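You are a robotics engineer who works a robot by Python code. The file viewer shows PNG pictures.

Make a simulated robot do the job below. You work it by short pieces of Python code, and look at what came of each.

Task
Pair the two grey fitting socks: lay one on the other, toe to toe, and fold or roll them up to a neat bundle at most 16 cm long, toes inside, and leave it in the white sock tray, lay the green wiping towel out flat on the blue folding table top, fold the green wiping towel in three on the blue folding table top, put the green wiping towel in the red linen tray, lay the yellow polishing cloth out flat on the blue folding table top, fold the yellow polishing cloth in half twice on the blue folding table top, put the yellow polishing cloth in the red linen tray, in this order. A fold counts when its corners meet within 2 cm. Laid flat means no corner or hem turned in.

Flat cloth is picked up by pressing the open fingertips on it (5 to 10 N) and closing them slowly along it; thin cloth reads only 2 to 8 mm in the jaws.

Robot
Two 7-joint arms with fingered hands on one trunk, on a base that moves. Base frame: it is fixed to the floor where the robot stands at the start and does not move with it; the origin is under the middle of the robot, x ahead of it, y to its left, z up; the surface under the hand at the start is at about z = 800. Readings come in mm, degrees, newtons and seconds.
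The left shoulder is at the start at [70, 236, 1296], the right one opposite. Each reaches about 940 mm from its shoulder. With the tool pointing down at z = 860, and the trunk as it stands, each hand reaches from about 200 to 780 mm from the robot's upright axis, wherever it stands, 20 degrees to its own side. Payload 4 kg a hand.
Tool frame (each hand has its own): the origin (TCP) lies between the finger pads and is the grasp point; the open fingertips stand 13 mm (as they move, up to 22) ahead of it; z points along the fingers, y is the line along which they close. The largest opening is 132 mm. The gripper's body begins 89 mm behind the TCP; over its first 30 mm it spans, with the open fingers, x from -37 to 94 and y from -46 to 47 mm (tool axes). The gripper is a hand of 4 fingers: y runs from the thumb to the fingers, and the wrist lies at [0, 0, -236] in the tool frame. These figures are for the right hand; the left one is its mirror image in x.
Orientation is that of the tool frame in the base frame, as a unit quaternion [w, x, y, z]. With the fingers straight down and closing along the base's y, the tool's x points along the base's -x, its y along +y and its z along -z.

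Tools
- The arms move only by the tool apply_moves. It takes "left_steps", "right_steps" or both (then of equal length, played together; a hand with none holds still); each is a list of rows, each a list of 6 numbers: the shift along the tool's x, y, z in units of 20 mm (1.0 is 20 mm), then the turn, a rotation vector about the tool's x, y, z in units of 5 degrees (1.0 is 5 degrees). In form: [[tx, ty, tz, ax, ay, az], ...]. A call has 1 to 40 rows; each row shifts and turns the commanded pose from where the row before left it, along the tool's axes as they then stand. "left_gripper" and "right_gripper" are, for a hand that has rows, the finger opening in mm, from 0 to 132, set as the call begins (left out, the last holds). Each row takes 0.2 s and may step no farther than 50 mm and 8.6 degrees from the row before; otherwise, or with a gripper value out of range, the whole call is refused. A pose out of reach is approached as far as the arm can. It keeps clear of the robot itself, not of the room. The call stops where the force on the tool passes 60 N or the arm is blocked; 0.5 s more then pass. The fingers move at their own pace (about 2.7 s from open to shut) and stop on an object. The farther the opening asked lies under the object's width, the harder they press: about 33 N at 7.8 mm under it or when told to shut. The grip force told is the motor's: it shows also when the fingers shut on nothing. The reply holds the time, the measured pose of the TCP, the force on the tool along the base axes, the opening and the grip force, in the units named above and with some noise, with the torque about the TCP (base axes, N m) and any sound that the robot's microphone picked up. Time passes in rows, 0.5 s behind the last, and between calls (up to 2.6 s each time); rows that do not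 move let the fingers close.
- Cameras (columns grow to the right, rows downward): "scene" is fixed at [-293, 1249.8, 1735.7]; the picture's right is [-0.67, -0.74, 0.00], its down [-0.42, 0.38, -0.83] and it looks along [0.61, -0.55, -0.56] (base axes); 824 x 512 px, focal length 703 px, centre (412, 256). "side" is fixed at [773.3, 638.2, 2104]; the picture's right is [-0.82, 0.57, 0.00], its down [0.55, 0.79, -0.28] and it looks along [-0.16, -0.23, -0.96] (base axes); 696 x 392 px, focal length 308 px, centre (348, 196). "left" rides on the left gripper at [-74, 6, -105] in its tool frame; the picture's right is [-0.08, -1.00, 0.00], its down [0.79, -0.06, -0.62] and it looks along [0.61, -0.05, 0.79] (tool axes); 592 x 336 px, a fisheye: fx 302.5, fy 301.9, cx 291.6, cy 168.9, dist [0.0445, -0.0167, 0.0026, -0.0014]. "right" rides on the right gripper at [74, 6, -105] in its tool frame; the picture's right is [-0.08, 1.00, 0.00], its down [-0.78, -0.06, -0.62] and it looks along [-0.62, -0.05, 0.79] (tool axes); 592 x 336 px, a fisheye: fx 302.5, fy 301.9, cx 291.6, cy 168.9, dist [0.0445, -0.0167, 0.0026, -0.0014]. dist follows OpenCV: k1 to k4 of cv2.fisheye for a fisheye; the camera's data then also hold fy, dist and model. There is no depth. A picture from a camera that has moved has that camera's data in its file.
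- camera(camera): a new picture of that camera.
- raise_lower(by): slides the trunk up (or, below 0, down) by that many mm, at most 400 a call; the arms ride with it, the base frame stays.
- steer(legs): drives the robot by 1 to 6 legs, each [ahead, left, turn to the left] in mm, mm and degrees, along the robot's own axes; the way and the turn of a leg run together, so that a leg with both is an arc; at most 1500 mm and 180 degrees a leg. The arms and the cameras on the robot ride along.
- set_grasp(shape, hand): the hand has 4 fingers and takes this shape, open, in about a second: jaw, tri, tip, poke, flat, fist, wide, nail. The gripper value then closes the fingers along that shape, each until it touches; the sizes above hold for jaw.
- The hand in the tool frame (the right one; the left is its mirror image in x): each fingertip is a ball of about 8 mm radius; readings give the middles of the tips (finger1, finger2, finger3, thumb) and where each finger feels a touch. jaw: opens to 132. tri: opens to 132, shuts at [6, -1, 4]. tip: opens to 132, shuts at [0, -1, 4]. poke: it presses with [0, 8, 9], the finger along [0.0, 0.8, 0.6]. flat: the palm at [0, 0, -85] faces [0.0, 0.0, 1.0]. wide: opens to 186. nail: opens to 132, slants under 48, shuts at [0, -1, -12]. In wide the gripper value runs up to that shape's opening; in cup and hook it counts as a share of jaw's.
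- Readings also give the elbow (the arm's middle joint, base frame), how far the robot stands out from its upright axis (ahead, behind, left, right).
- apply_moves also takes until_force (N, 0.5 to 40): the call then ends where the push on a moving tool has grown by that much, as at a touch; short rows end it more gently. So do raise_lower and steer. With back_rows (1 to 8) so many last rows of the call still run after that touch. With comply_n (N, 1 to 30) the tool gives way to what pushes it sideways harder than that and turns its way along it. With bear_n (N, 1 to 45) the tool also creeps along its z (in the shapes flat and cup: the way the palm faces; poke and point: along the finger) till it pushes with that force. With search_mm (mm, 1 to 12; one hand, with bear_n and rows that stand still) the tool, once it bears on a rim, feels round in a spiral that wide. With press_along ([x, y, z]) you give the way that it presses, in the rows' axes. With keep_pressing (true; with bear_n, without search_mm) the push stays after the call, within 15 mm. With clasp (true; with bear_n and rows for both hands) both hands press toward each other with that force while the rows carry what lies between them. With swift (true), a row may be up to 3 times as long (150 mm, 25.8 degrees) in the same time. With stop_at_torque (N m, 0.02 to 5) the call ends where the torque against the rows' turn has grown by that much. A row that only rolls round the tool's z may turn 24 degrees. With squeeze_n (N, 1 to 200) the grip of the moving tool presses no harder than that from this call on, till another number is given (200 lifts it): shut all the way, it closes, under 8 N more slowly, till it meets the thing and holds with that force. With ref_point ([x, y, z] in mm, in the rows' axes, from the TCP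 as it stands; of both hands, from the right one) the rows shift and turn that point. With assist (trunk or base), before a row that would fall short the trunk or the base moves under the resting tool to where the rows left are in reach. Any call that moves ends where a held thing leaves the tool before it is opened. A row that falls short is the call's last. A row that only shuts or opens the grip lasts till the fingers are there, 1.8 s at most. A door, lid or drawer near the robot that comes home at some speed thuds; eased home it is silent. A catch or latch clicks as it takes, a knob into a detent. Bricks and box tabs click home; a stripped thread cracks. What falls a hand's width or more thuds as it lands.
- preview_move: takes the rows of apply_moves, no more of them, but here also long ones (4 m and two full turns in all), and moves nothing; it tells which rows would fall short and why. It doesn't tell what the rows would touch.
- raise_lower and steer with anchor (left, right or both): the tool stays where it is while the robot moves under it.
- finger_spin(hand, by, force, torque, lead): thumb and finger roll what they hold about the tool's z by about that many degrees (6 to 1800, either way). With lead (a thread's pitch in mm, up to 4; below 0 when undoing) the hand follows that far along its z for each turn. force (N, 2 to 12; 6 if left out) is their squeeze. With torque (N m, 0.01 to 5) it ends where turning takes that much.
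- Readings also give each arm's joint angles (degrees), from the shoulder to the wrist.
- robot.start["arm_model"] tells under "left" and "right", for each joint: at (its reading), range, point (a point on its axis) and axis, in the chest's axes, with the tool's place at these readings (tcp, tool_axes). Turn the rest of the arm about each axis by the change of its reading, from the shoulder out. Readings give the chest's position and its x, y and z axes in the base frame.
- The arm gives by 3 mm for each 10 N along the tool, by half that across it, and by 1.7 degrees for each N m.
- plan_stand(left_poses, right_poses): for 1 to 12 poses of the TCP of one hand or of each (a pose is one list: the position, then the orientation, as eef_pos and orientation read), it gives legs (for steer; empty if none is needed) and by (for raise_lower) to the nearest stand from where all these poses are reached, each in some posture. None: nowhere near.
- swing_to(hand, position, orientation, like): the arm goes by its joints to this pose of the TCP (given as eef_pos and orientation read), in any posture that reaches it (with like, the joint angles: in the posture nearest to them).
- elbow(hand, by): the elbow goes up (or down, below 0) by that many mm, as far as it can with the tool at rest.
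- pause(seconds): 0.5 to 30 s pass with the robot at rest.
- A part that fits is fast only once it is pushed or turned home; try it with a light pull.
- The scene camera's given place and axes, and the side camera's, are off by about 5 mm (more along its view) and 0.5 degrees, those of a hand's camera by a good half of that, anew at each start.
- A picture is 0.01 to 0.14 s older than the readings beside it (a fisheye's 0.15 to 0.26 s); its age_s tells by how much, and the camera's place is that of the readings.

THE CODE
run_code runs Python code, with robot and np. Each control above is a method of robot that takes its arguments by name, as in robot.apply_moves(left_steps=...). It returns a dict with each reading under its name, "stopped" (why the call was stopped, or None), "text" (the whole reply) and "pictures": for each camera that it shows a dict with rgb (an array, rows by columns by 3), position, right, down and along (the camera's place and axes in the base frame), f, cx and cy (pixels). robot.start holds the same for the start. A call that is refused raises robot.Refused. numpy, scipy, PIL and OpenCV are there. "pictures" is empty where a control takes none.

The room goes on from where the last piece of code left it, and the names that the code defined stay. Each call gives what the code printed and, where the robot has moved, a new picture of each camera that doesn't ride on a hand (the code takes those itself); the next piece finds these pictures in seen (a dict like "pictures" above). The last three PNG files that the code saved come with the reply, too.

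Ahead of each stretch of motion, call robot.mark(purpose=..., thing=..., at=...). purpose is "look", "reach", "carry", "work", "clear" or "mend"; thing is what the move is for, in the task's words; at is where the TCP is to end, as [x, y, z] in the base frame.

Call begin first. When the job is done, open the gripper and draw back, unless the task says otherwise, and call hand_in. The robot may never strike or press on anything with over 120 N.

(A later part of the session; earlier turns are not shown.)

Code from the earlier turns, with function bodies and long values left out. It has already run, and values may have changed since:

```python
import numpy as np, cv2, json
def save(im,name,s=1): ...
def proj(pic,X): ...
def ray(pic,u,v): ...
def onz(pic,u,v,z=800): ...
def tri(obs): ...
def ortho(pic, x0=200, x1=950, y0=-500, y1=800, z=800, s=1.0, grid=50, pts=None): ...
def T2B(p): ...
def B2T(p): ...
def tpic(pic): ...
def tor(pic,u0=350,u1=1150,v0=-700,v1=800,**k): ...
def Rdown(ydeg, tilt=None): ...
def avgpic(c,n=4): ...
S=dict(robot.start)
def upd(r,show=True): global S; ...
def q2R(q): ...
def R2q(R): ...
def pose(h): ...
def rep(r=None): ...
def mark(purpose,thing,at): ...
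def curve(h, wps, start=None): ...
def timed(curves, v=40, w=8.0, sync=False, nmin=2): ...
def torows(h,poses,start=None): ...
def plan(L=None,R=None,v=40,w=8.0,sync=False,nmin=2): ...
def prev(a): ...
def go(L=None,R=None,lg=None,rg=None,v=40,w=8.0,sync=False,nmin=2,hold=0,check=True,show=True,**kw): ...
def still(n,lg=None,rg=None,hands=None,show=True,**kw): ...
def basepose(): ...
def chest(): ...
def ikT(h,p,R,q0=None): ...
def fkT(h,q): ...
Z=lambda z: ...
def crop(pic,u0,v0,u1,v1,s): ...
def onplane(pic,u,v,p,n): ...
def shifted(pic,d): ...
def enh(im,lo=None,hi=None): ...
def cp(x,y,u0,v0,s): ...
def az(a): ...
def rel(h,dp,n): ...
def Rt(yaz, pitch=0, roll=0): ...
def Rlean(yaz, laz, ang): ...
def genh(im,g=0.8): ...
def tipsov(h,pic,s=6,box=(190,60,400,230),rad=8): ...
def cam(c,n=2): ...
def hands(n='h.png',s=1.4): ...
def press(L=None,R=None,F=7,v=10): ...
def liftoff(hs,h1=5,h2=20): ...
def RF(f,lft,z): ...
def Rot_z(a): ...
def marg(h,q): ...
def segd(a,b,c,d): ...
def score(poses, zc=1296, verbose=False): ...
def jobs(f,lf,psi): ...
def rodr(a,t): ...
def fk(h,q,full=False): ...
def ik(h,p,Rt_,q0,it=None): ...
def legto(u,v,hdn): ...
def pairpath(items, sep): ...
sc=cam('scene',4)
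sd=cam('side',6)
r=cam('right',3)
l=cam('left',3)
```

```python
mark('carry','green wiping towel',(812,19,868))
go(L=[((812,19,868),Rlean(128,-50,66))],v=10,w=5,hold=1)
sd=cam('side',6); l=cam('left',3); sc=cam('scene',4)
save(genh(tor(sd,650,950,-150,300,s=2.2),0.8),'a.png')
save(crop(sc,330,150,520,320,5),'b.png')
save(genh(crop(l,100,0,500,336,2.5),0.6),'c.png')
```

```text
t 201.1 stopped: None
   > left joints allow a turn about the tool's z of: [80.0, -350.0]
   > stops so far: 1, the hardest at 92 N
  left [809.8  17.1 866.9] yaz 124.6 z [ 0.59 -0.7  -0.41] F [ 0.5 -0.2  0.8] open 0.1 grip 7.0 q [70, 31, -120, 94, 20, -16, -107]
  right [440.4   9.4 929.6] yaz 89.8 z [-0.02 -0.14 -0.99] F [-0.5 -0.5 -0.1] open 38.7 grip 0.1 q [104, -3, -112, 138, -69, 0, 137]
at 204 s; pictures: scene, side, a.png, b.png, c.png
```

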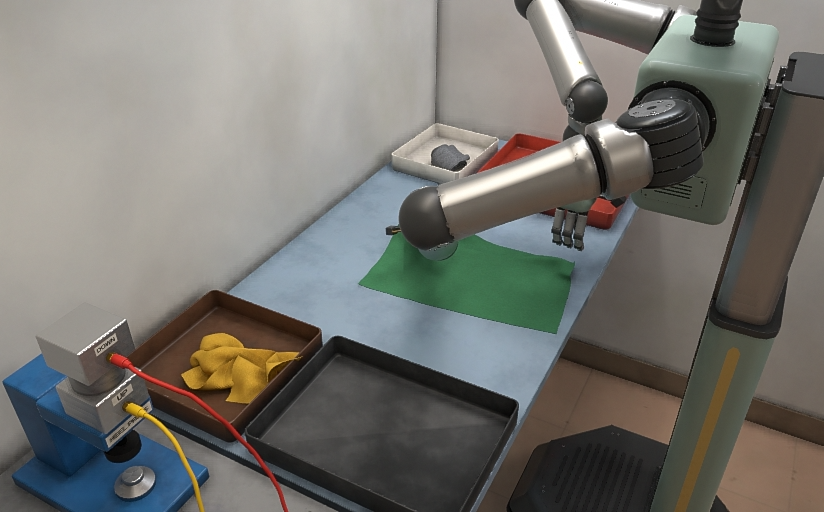

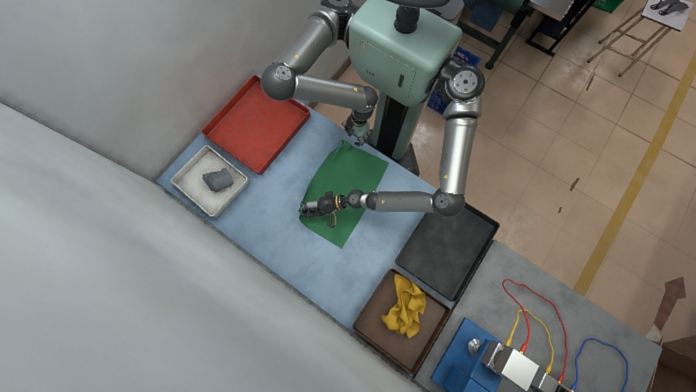

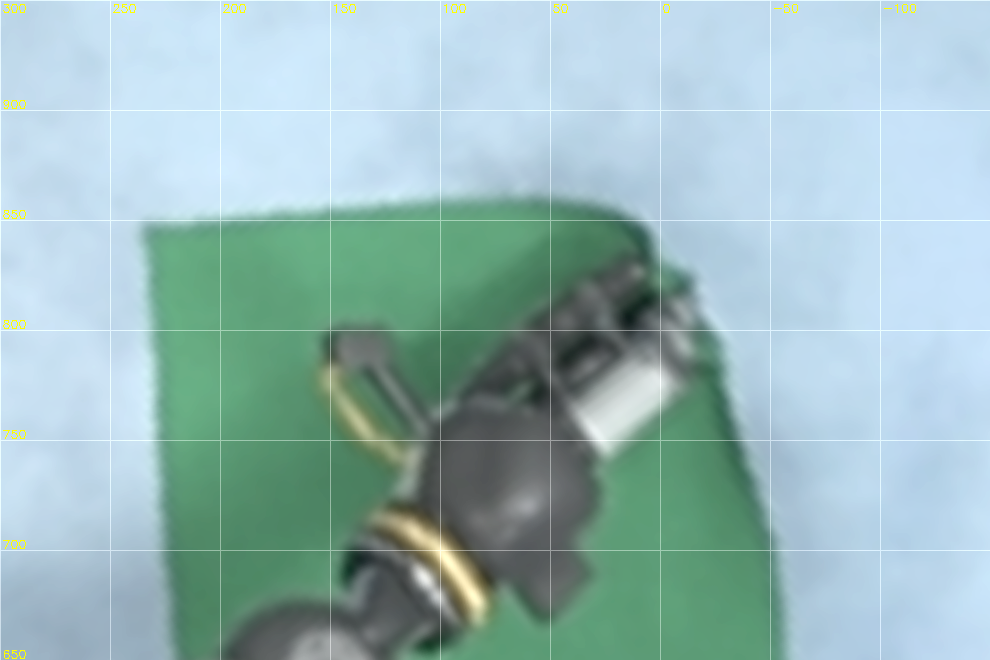

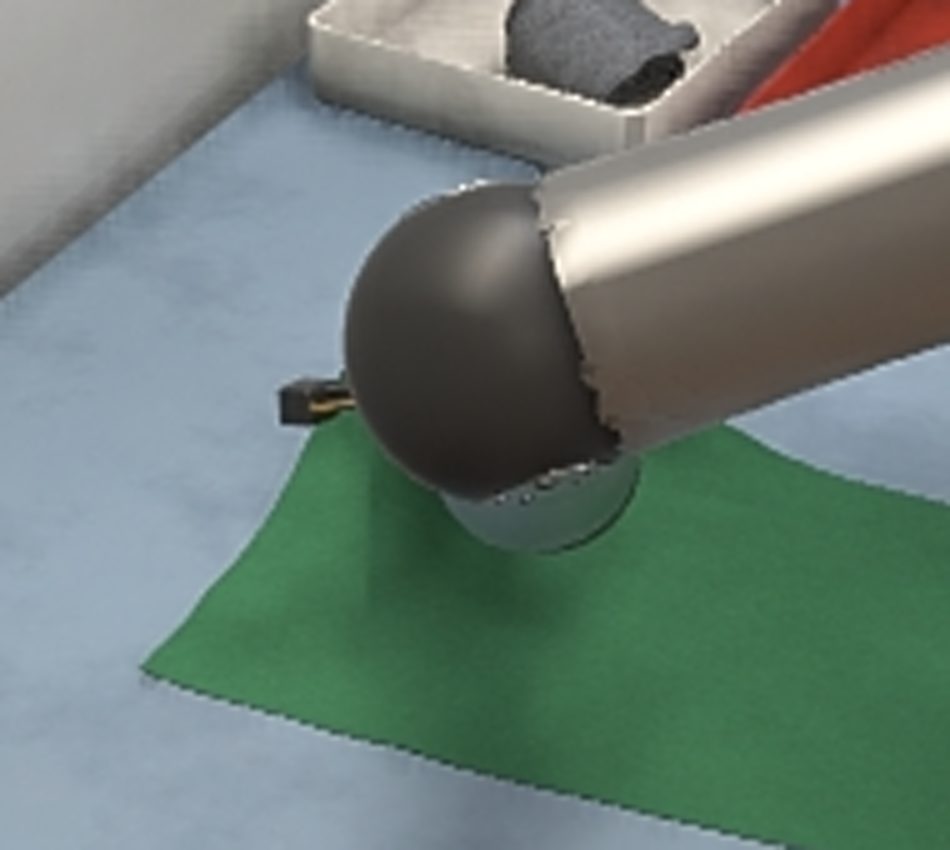

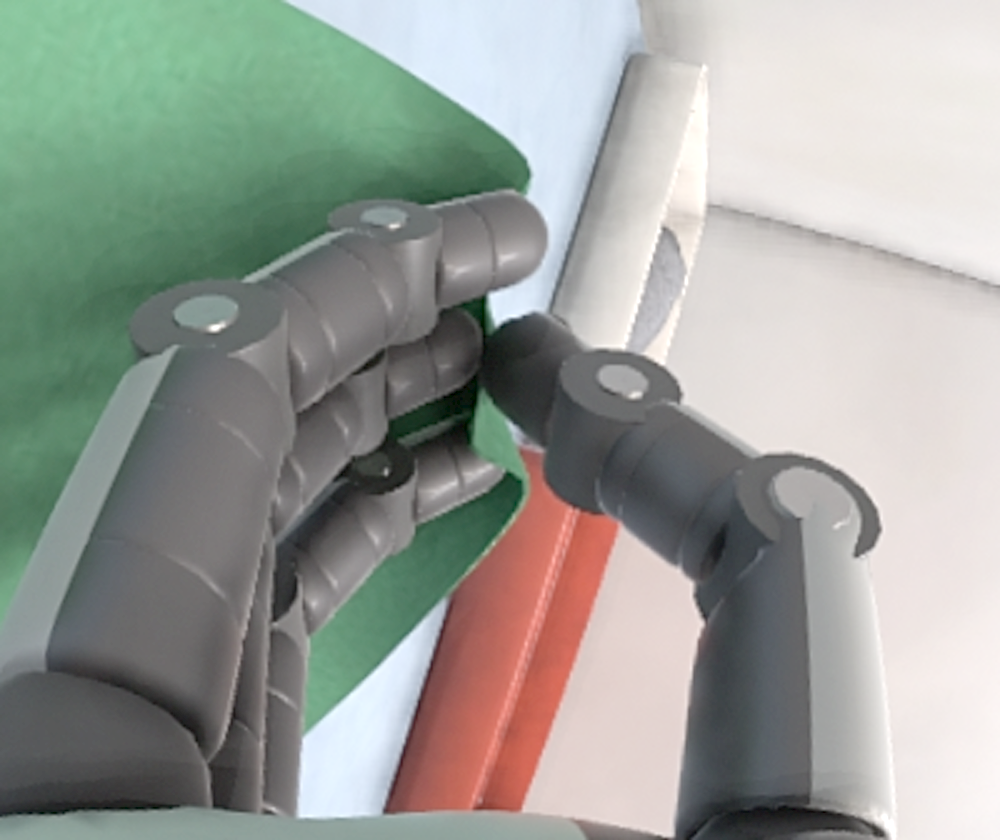

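```python
mark('carry','green wiping towel',(786,42,848))
go(L=[((800,28,857),Rlean(128,-50,64)),((786,42,848),Rlean(128,-50,60))],v=8,w=4,until_force=8)
l=cam('left',2);sd=cam('side',6)
save(genh(tor(sd,650,950,-150,300,s=2.2),0.8),'a.png')
save(genh(crop(l,100,0,500,336,2.5),0.6),'c.png')
```

```text
t 206.1 stopped: None
   > left joints allow a turn about the tool's z of: [80.0, -350.0]
   > stops so far: 1, the hardest at 92 N
  left [786.   42.5 847.7] yaz 126.1 z [ 0.56 -0.66 -0.5 ] F [ 0.1 -0.3  0.3] open 0.1 grip 6.8 q [71, 35, -122, 98, 15, -18, -106]
  right [440.4   9.4 929.6] yaz 89.8 z [-0.02 -0.14 -0.99] F [-0.3  1.   0.1] open 38.7 grip 0.1 q [104, -3, -112, 138, -69, 0, 137]
at 207 s; pictures: scene, side, a.png, c.png
```

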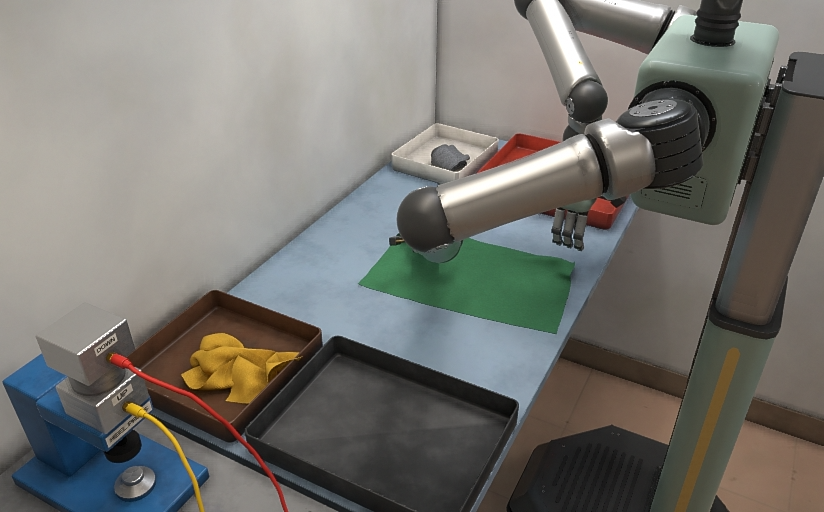

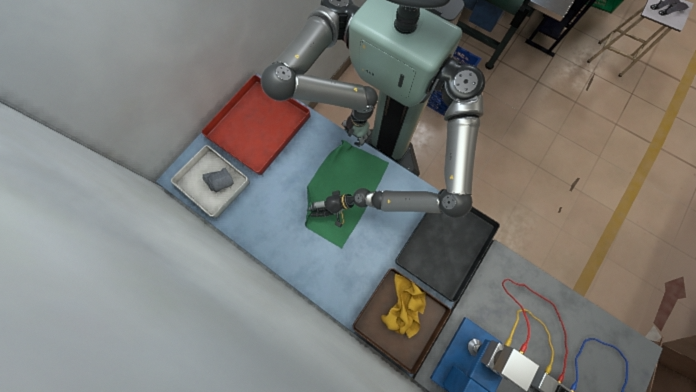

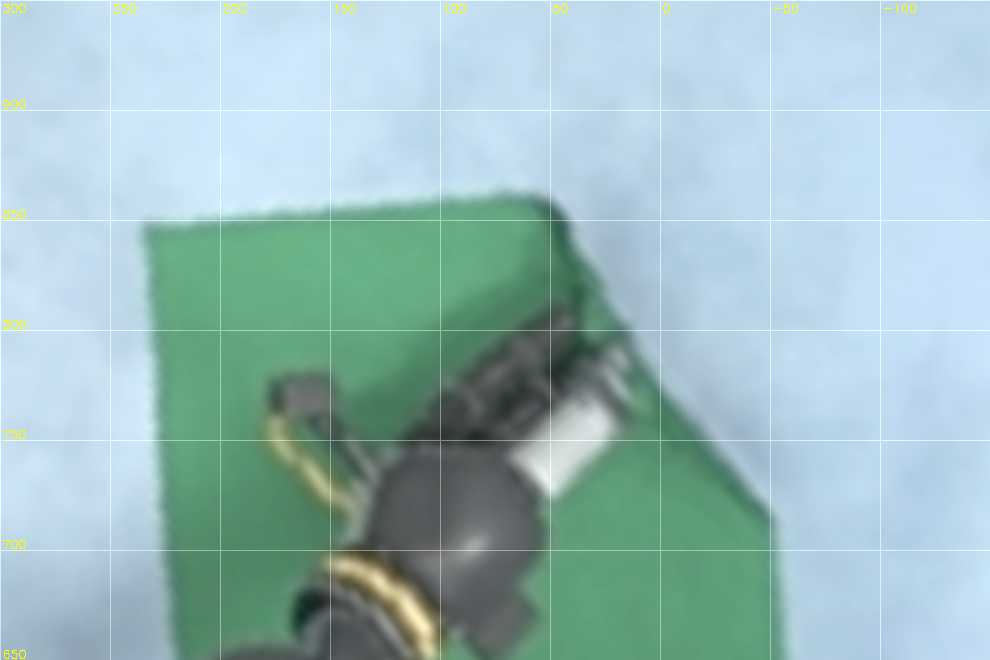

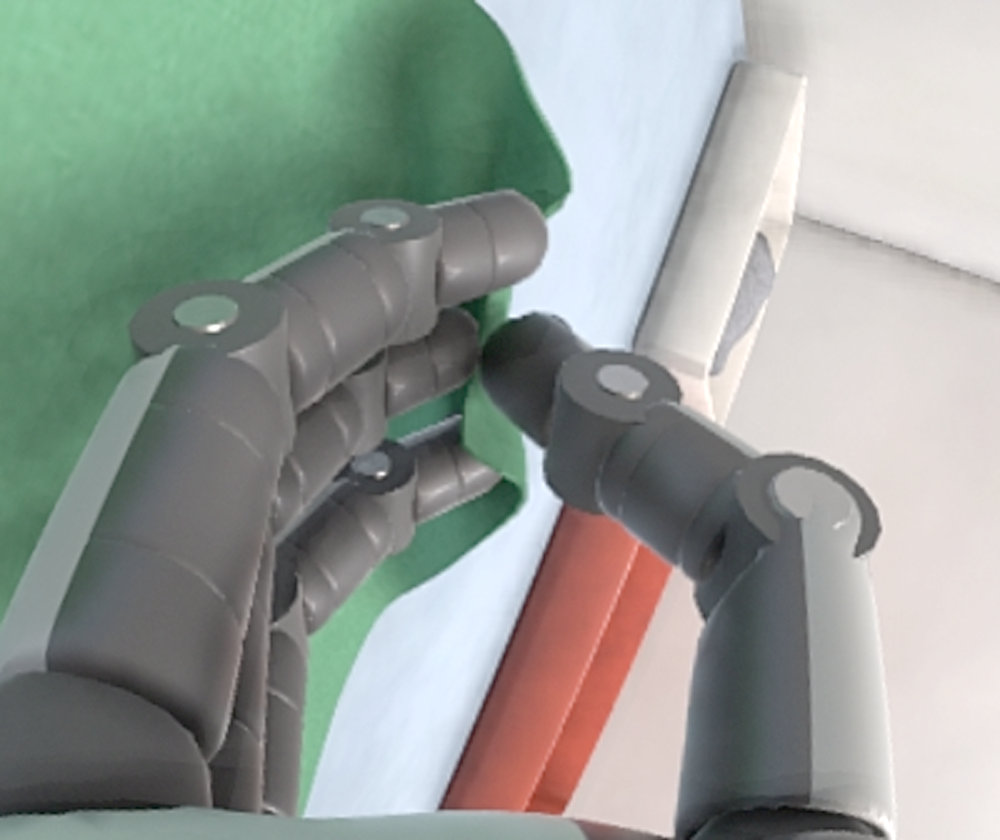

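```python
mark('carry','green wiping towel',(834,-22,832))
go(L=[((812,8,846),Rlean(112,-66,54)),((834,-22,832),Rlean(98,-82,45))],v=12,w=5,until_force=8)
l=cam('left',2);sd=cam('side',6)
save(genh(tor(sd,650,950,-150,300,s=2.2),0.8),'a.png')
save(genh(crop(l,100,0,500,336,2.5),0.6),'c.png')
```

```text
t 210.4 stopped: None
   > left joints allow a turn about the tool's z of: [80.0, -360.0]
   > stops so far: 1, the hardest at 92 N
  left [834.3 -21.8 834.4] yaz 98.6 z [ 0.1 -0.7 -0.7] F [-0.6  0.  -0.2] open 0.1 grip 7.4 q [82, 13, -126, 66, -8, 22, -103]
  right [440.4   8.8 929.5] yaz 89.8 z [-0.01 -0.14 -0.99] F [0.2 0.2 0.2] open 38.7 grip 0.1 q [104, -3, -112, 138, -69, 0, 137]
at 212 s; pictures: scene, side, a.png, c.png
```

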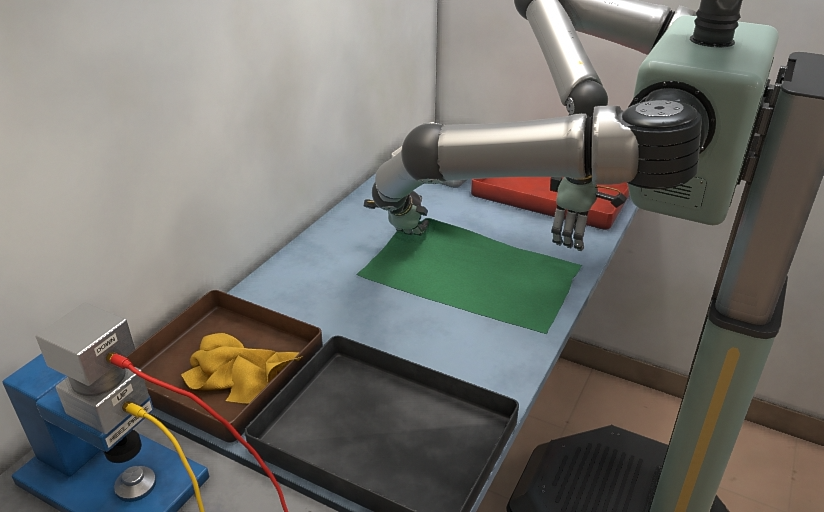

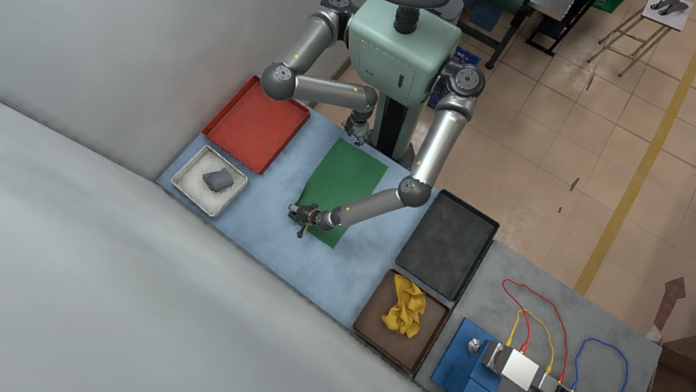

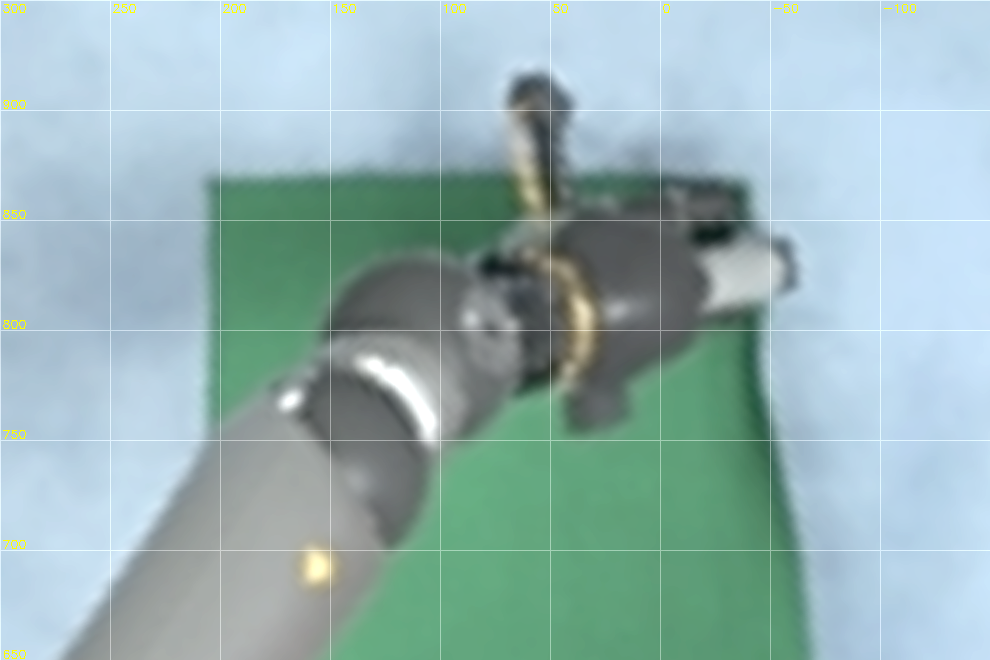

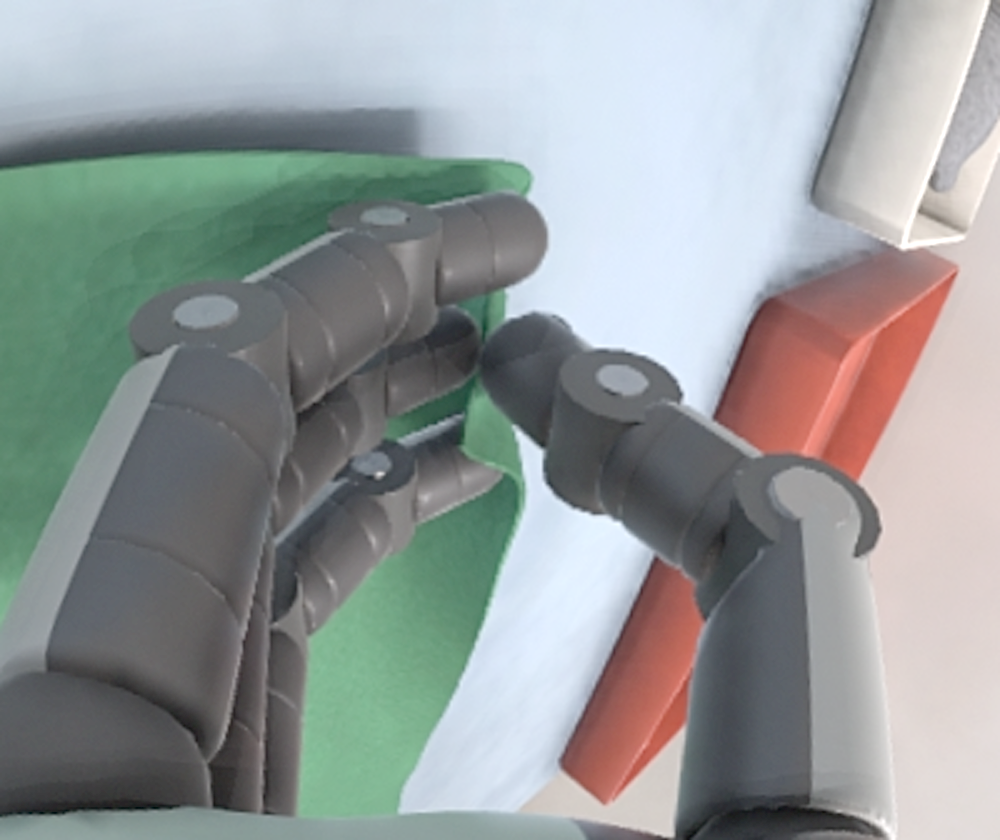

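```python
mark('clear','green wiping towel',(826,-22,890))
still(6,lg=36,show=False)
go(L=[((834,-26,850),Rlean(98,-82,42)),((815,-15,900),Rlean(102,-82,32))],v=20,show=False)
mark('reach','green wiping towel',(460,178,930))
go(L=[((650,110,950),Rlean(140,-60,12)),((460,178,930),Rdown(180))],R=[((460,-50,930),Rdown(180))],v=45,hold=1)
sd=cam('side',8); sc=cam('scene',4)
save(genh(tor(sd,350,950,-150,300,s=1.7),0.8),'a.png')
save(crop(sc,300,150,650,380,3),'b.png')
l,r=hands()
```

```text
left hand would fall short: row 12, 13 (row 12: joint 4 at its end (1 is at the shoulder); short by 23.0 mm and 4.0 degrees; the last pose is in reach with the trunk moved by 50.0 mm; with assist the robot looks for a place from which the rows are in reach)
right hand would fall short: row 8, 9, 10, 11, 12 (row 8: joint 4, 5 at its end (1 is at the shoulder); short by 4.0 mm and 6.0 degrees; the last pose is in reach with the trunk moved by 50.0 mm; with assist the robot looks for a place from which the rows are in reach)
left fingertips at the last pose, as now bent (base frame): [[339.0, 338.0, 924.0], [347.0, 316.0, 924.0], [354.0, 295.0, 924.0], [396.0, 334.0, 925.0]]
right fingertips at the last pose, as now bent (base frame): [[431.0, 79.0, 925.0], [423.0, 100.0, 925.0], [416.0, 122.0, 925.0], [475.0, 119.0, 927.0]]
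Traceback (most recent call last):
  File "code78", line 6, in <module>
    go(L=[((650,110,950),Rlean(140,-60,12)),((460,178,930),Rdown(180))],R=[((460,-50,930),Rdown(180))],v=45,hold=1)
    ~~^^^^^^^^^^^^^^^^^^^^^^^^^^^^^^^^^^^^^^^^^^^^^^^^^^^^^^^^^^^^^^^^^^^^^^^^^^^^^^^^^^^^^^^^^^^^^^^^^^^^^^^^^^^^^
  File "code7", line 76, in go
    if check and not prev(a): raise RuntimeError('out of reach')
                              ^^^^^^^^^^^^^^^^^^^^^^^^^^^^^^^^^^
RuntimeError: out of reach
at 216 s; pictures: scene, side
```

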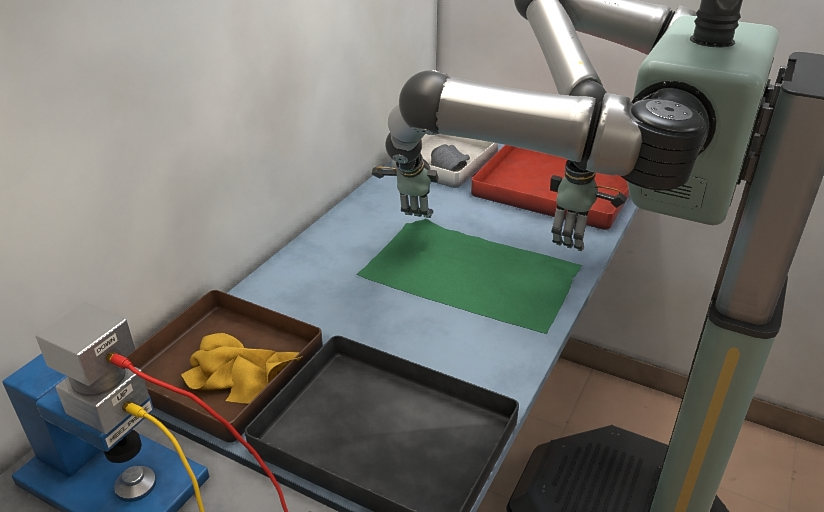

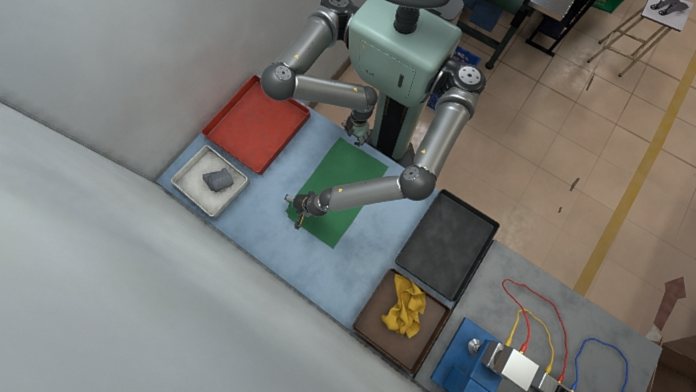

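```python
sd=cam('side',8); sc=cam('scene',6)
save(genh(tor(sd,350,950,-150,300,s=1.7),0.8),'a.png')
save(crop(sc,340,190,600,350,4.5),'b.png')
l,r=hands()
```

```text
at 216 s; pictures: a.png, b.png, h.png
```

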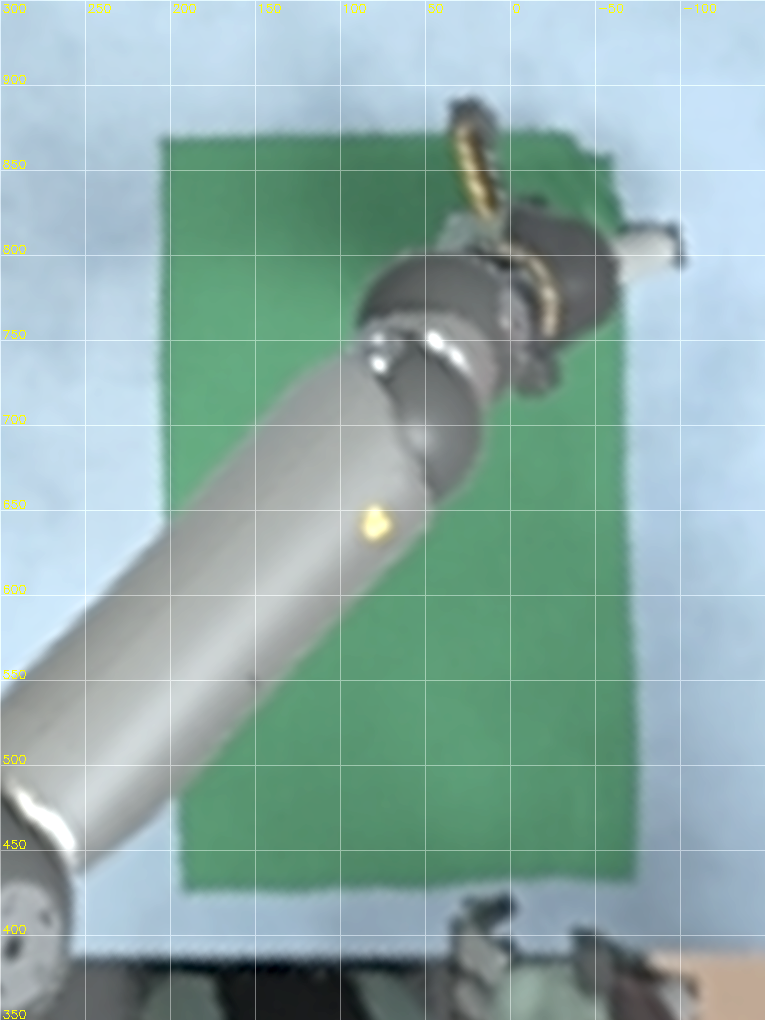

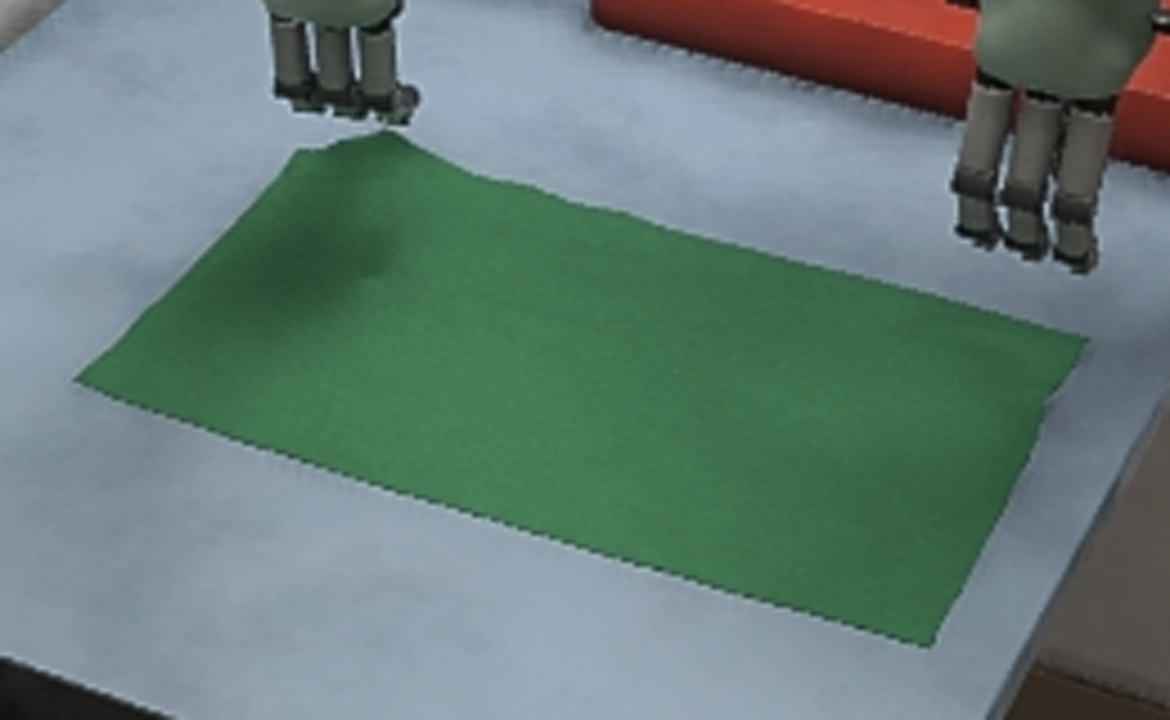

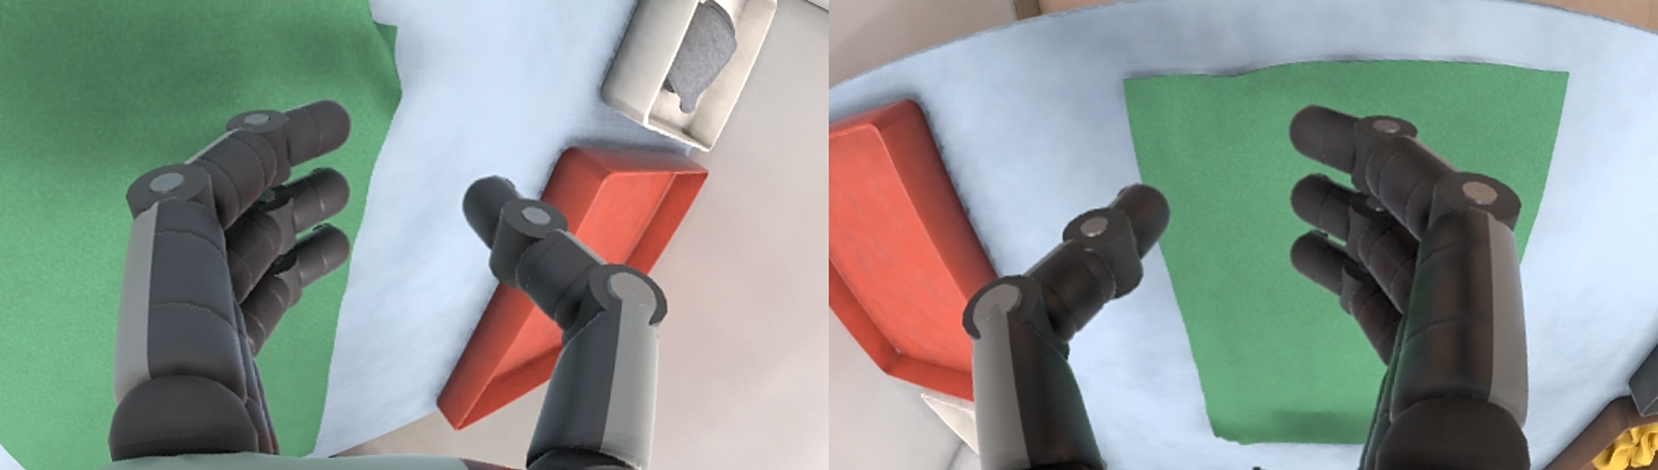

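```python
l=cam('left',6); r=cam('right',6)
save(genh(crop(l,200,0,340,130,7),0.6),'a.png')
save(genh(crop(r,250,290,380,336,8),0.6),'b.png')
save(genh(crop(sd,275,195,315,235,18),0.7),'c.png')
```

```text
at 216 s; pictures: a.png, b.png, c.png
```

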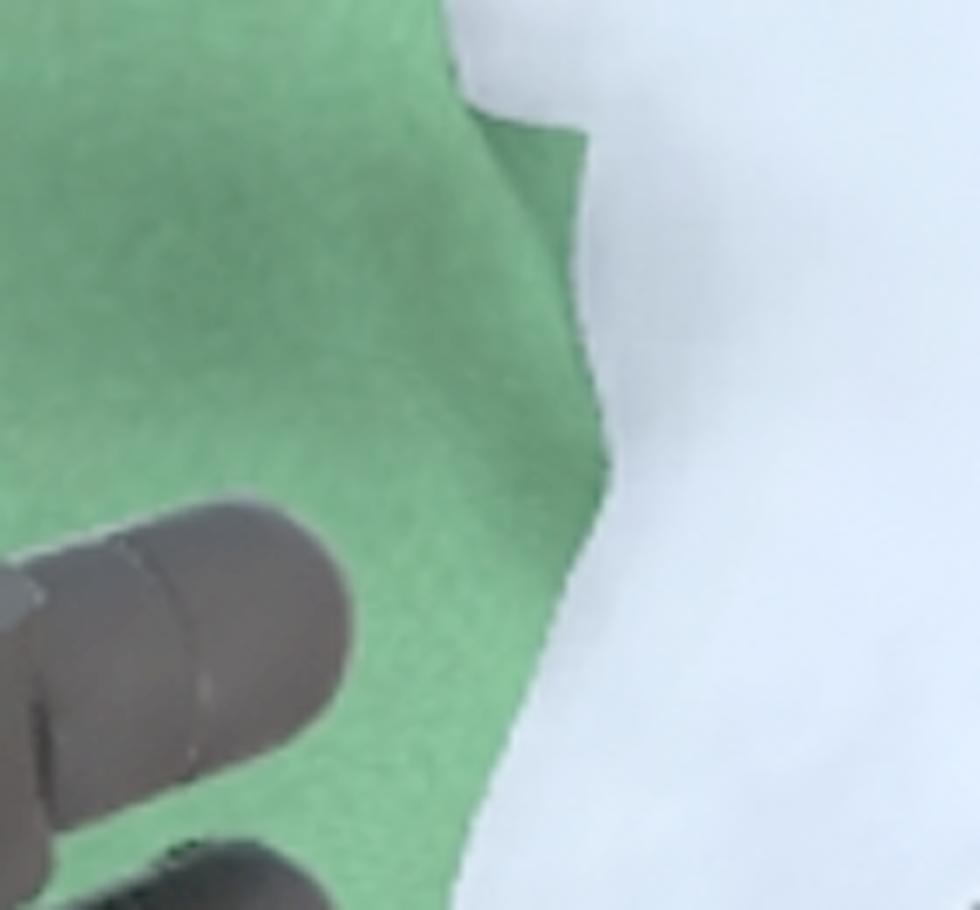

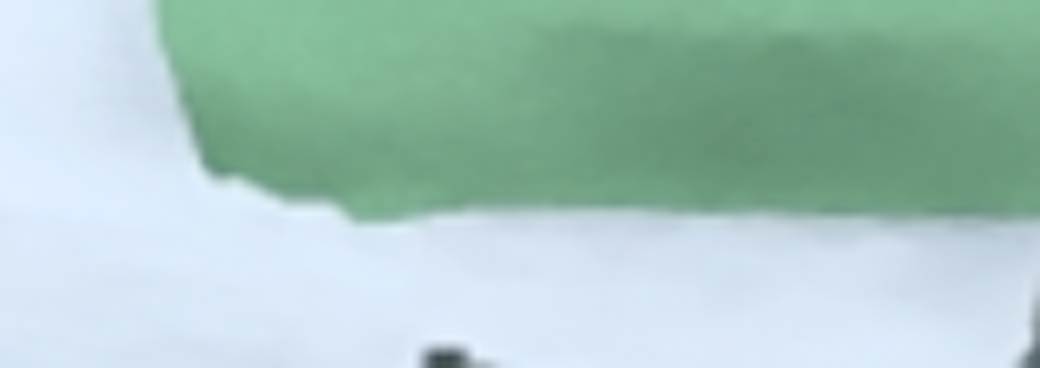

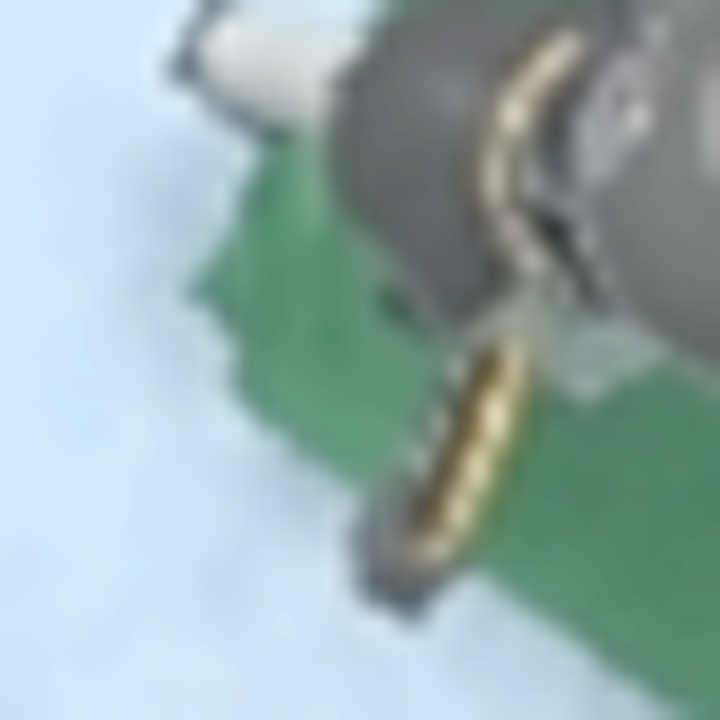

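```python
print('tip L',onz(tpic(l),283.4,18.5,801),'side',onz(tpic(sd),285.1,210.8,801))
print('crest hem', B2T(tri([(l,200+610/7-.5,465/7-.5),(sc,340+388/4.5-.5,190+130/4.5-.5)])[0]) if isinstance(tri([(l,287,66),(sc,426,219)]),tuple) else B2T(tri([(l,200+610/7-.5,465/7-.5),(sc,340+388/4.5-.5,190+130/4.5-.5)])))
for n,(x,y) in dict(FL=(75,380),NL=(932,648),NR=(1090,339)).items(): print(n,onz(tpic(sc),*cp(x,y,340,190,4.5),801))
for n,(x,y) in dict(NR=(1124,79),NL=(1569,72)).items(): print(n,onz(tpic(r),x/1.4-592-.14,y/1.4-.14,801))
for k in S:
    if 'tip' in k or 'finger' in k: print(k,S[k])
```

```text
tip L [855.97301421 -62.73495713 801.        ] side [858.10691481 -58.56269437 801.        ]
crest hem [826.56024415 -62.52272723 820.58296023]
FL [869.69597341 198.62213664 801.        ]
NL [419.79339371 193.35448966 801.        ]
NR [427.93209702 -76.83750243 801.        ]
NR [432.86696579 -74.73495152 801.        ]
NL [423.35707236 191.7656322  801.        ]
left_finger_force 0.0
left_fingertips [[-23.2, 25.9, 5.3], [0.0, 25.7, 5.2], [23.0, 26.2, 4.9], [-0.4, -27.8, 3.6]]
right_finger_force 0.1
right_fingertips [[22.8, 26.7, 4.8], [-0.5, 26.9, 5.2], [-22.7, 26.3, 5.0], [-0.8, -28.6, 2.7]]
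at 216 s; pictures: none, as the robot has not moved
```

```python
Rr=Rt(168,12)
th=np.array([-0.8,-28.6,2.7])
tipc=np.array([853.,-55.5,809.])
pR=tipc-Rr@th
print(pR)
mark('reach','green wiping towel',pR+Z(30))
go(L=[((830,90,915),Rlean(140,-82,14)),((843,186,890),Rdown(180))],R=[((640,-50,925),Rt(130,4)),(pR+Z(60)+[-20,0,0],Rr),(pR+Z(26),Rr)],v=45,hold=1)
l,r=hands()
```

```text
[826.01906507 -50.58289772 817.58727288]
t 219.3 stopped: None
   > left joints allow a turn about the tool's z of: [150.0, -220.0]
   > right joints allow a turn about the tool's z of: [220.0, -150.0]
   > stops so far: 1, the hardest at 92 N
  left [842.1 188.3 889. ] yaz 180.0 z [-0.  0. -1.] F [0.  0.  0.2] open 34.5 grip 0.1 q [97, 11, -125, 65, -62, 20, -34]
  right [825.9 -49.9 843.2] yaz 168.3 z [-0.21  0.04 -0.98] F [ 0.2  0.  -0.2] open 38.7 grip 0.1 q [89, -1, -134, 42, -64, 41, -29]
at 219 s; pictures: scene, side, h.png
```

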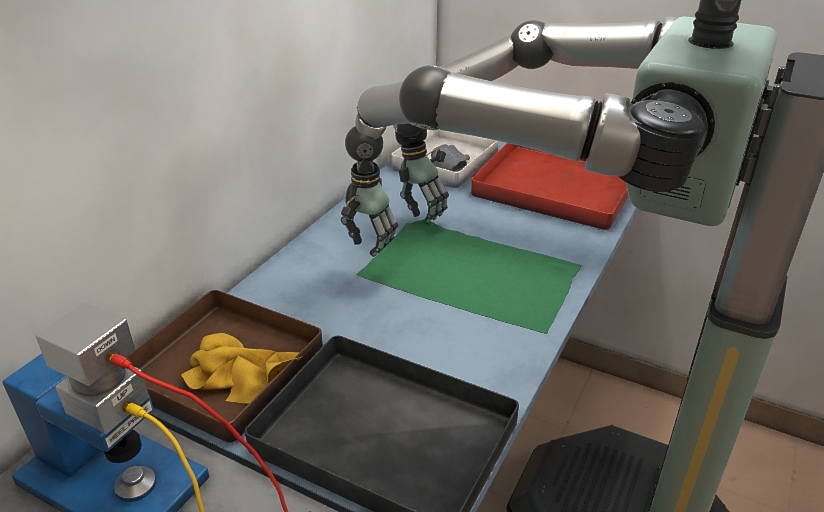

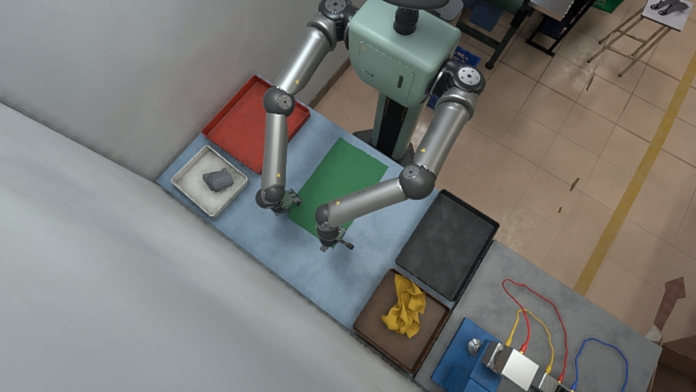

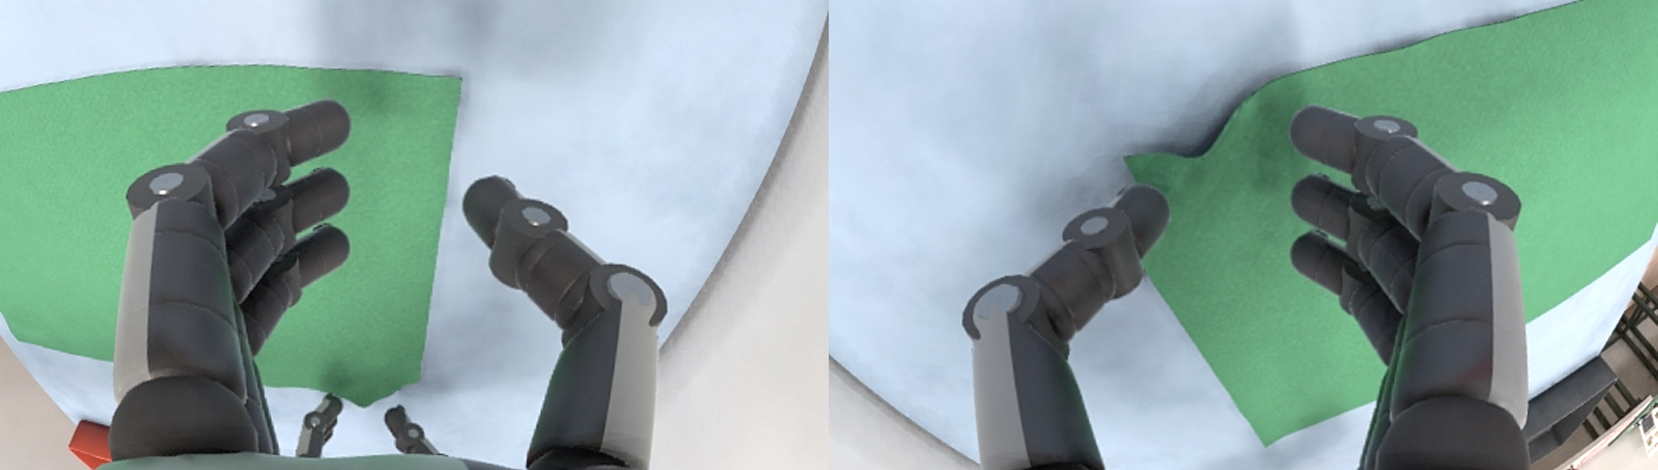

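```python
c=onz(tpic(r),1124/1.4-592-.14,157/1.4-.14,801);print(c)
cl=onz(tpic(l),462/1.4-.14,78/1.4-.14,801);print('FL',cl)
tipc=np.array([c[0]-5,c[1]+5,809.]);pR=tipc-Rr@th;print(pR)
mark('work','green wiping towel',pR+[20,-4,0])
go(R=[pR+Z(3)],v=10,show=False)
for i in range(3):
    still(3,hands=['right'],bear_n=3,show=False)
    if S['right_contact_force'][2]>1.8: break
rep()
r=cam('right',1);save(genh(r['rgb'],0.8),'a.png',1.5)
```

```text
[857.91859629 -59.58968848 801.        ]
FL [870.28179316 204.91177603 801.        ]
[825.93766137 -49.67258619 817.58727288]
  left [842.  188.3 888.9] yaz 180.0 z [-0.  0. -1.] F [-0.6 -0.1 -0.8] open 34.5 grip 0.0 q [97, 11, -125, 65, -62, 20, -34]
  right [825.6 -48.6 820.5] yaz 168.1 z [-0.2   0.04 -0.98] F [ 0.4 -0.4  3.9] open 38.2 grip 0.1 q [86, -2, -134, 38, -63, 41, -31]
at 221 s; pictures: scene, side, a.png
```

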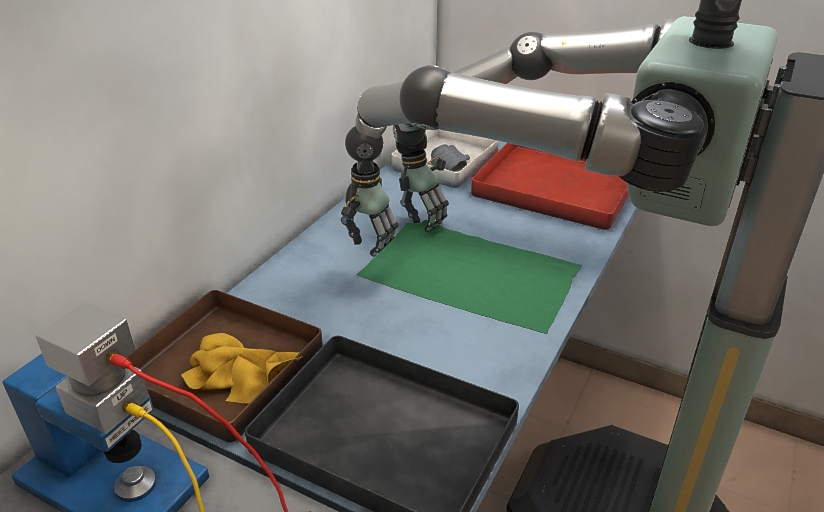

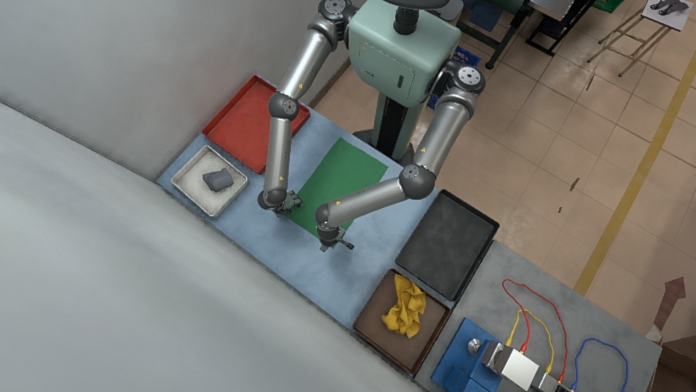

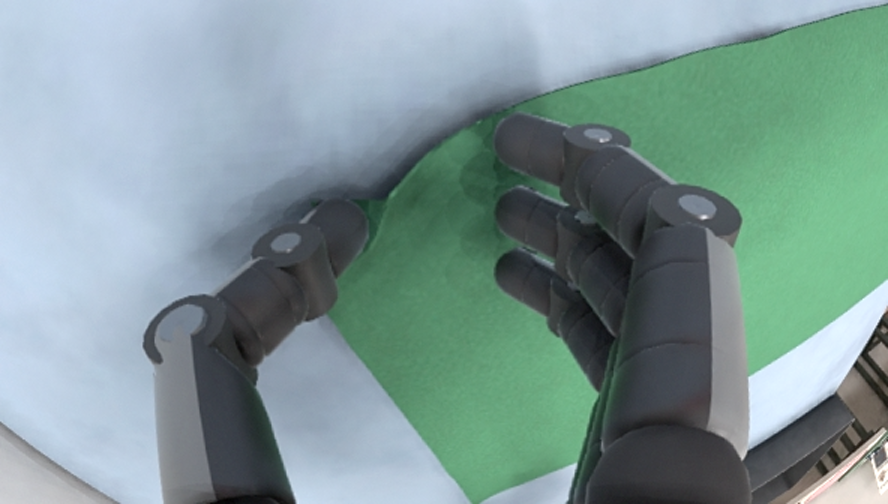

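```python
rows=rel('right',[19,-6,0],4)
print(prev({'right_steps':rows}))
upd(robot.apply_moves(right_steps=rows,bear_n=3))
p,_=pose('right')
mark('clear','green wiping towel',(845,-50,880))
go(R=[(p+Z(20),Rr),((845,-50,880),Rdown(180))],v=20,hold=2)
l,r=hands()
sc=cam('scene',6);save(crop(sc,340,190,600,350,4.5),'b.png')
```

```text
True
t 222.5 stopped: None
   > right_touch: [-, -, -, [-0.7, -29.7, 15.2]]
   > right joints allow a turn about the tool's z of: [20.0, -10.0]
   > stops so far: 1, the hardest at 92 N
  left [841.9 188.6 889. ] yaz 180.0 z [-0.  0. -1.] F [-1.2 -0.5  0. ] open 34.5 grip 0.1 q [97, 11, -125, 65, -62, 20, -34]
  right [843.2 -53.9 819.3] yaz 168.1 z [-0.21  0.04 -0.98] F [-1.7  0.2  5.8] open 37.6 grip 0.1 q [83, -7, -145, 27, -59, 52, -30]
t 224.9 stopped: None
   > left_mean force: [-0.2, 0.15, 0.54]
   > right_mean force: [-0.05, -0.03, 0.29]
   > right joints allow a turn about the tool's z of: [220.0, -150.0]
   > stops so far: 1, the hardest at 92 N
  left [842.2 188.3 888.9] yaz 180.0 z [-0.  0. -1.] F [ 0.1  0.7 -0.2] open 34.5 grip 0.0 q [97, 11, -125, 65, -62, 20, -34]
  right [846.1 -50.7 879.8] yaz 180.0 z [-0.  0. -1.] F [ 0.7 -0.5 -0.5] open 38.4 grip 0.0 q [95, 8, -124, 62, -62, 20, -33]
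at 225 s; pictures: scene, side, h.png, b.png
```

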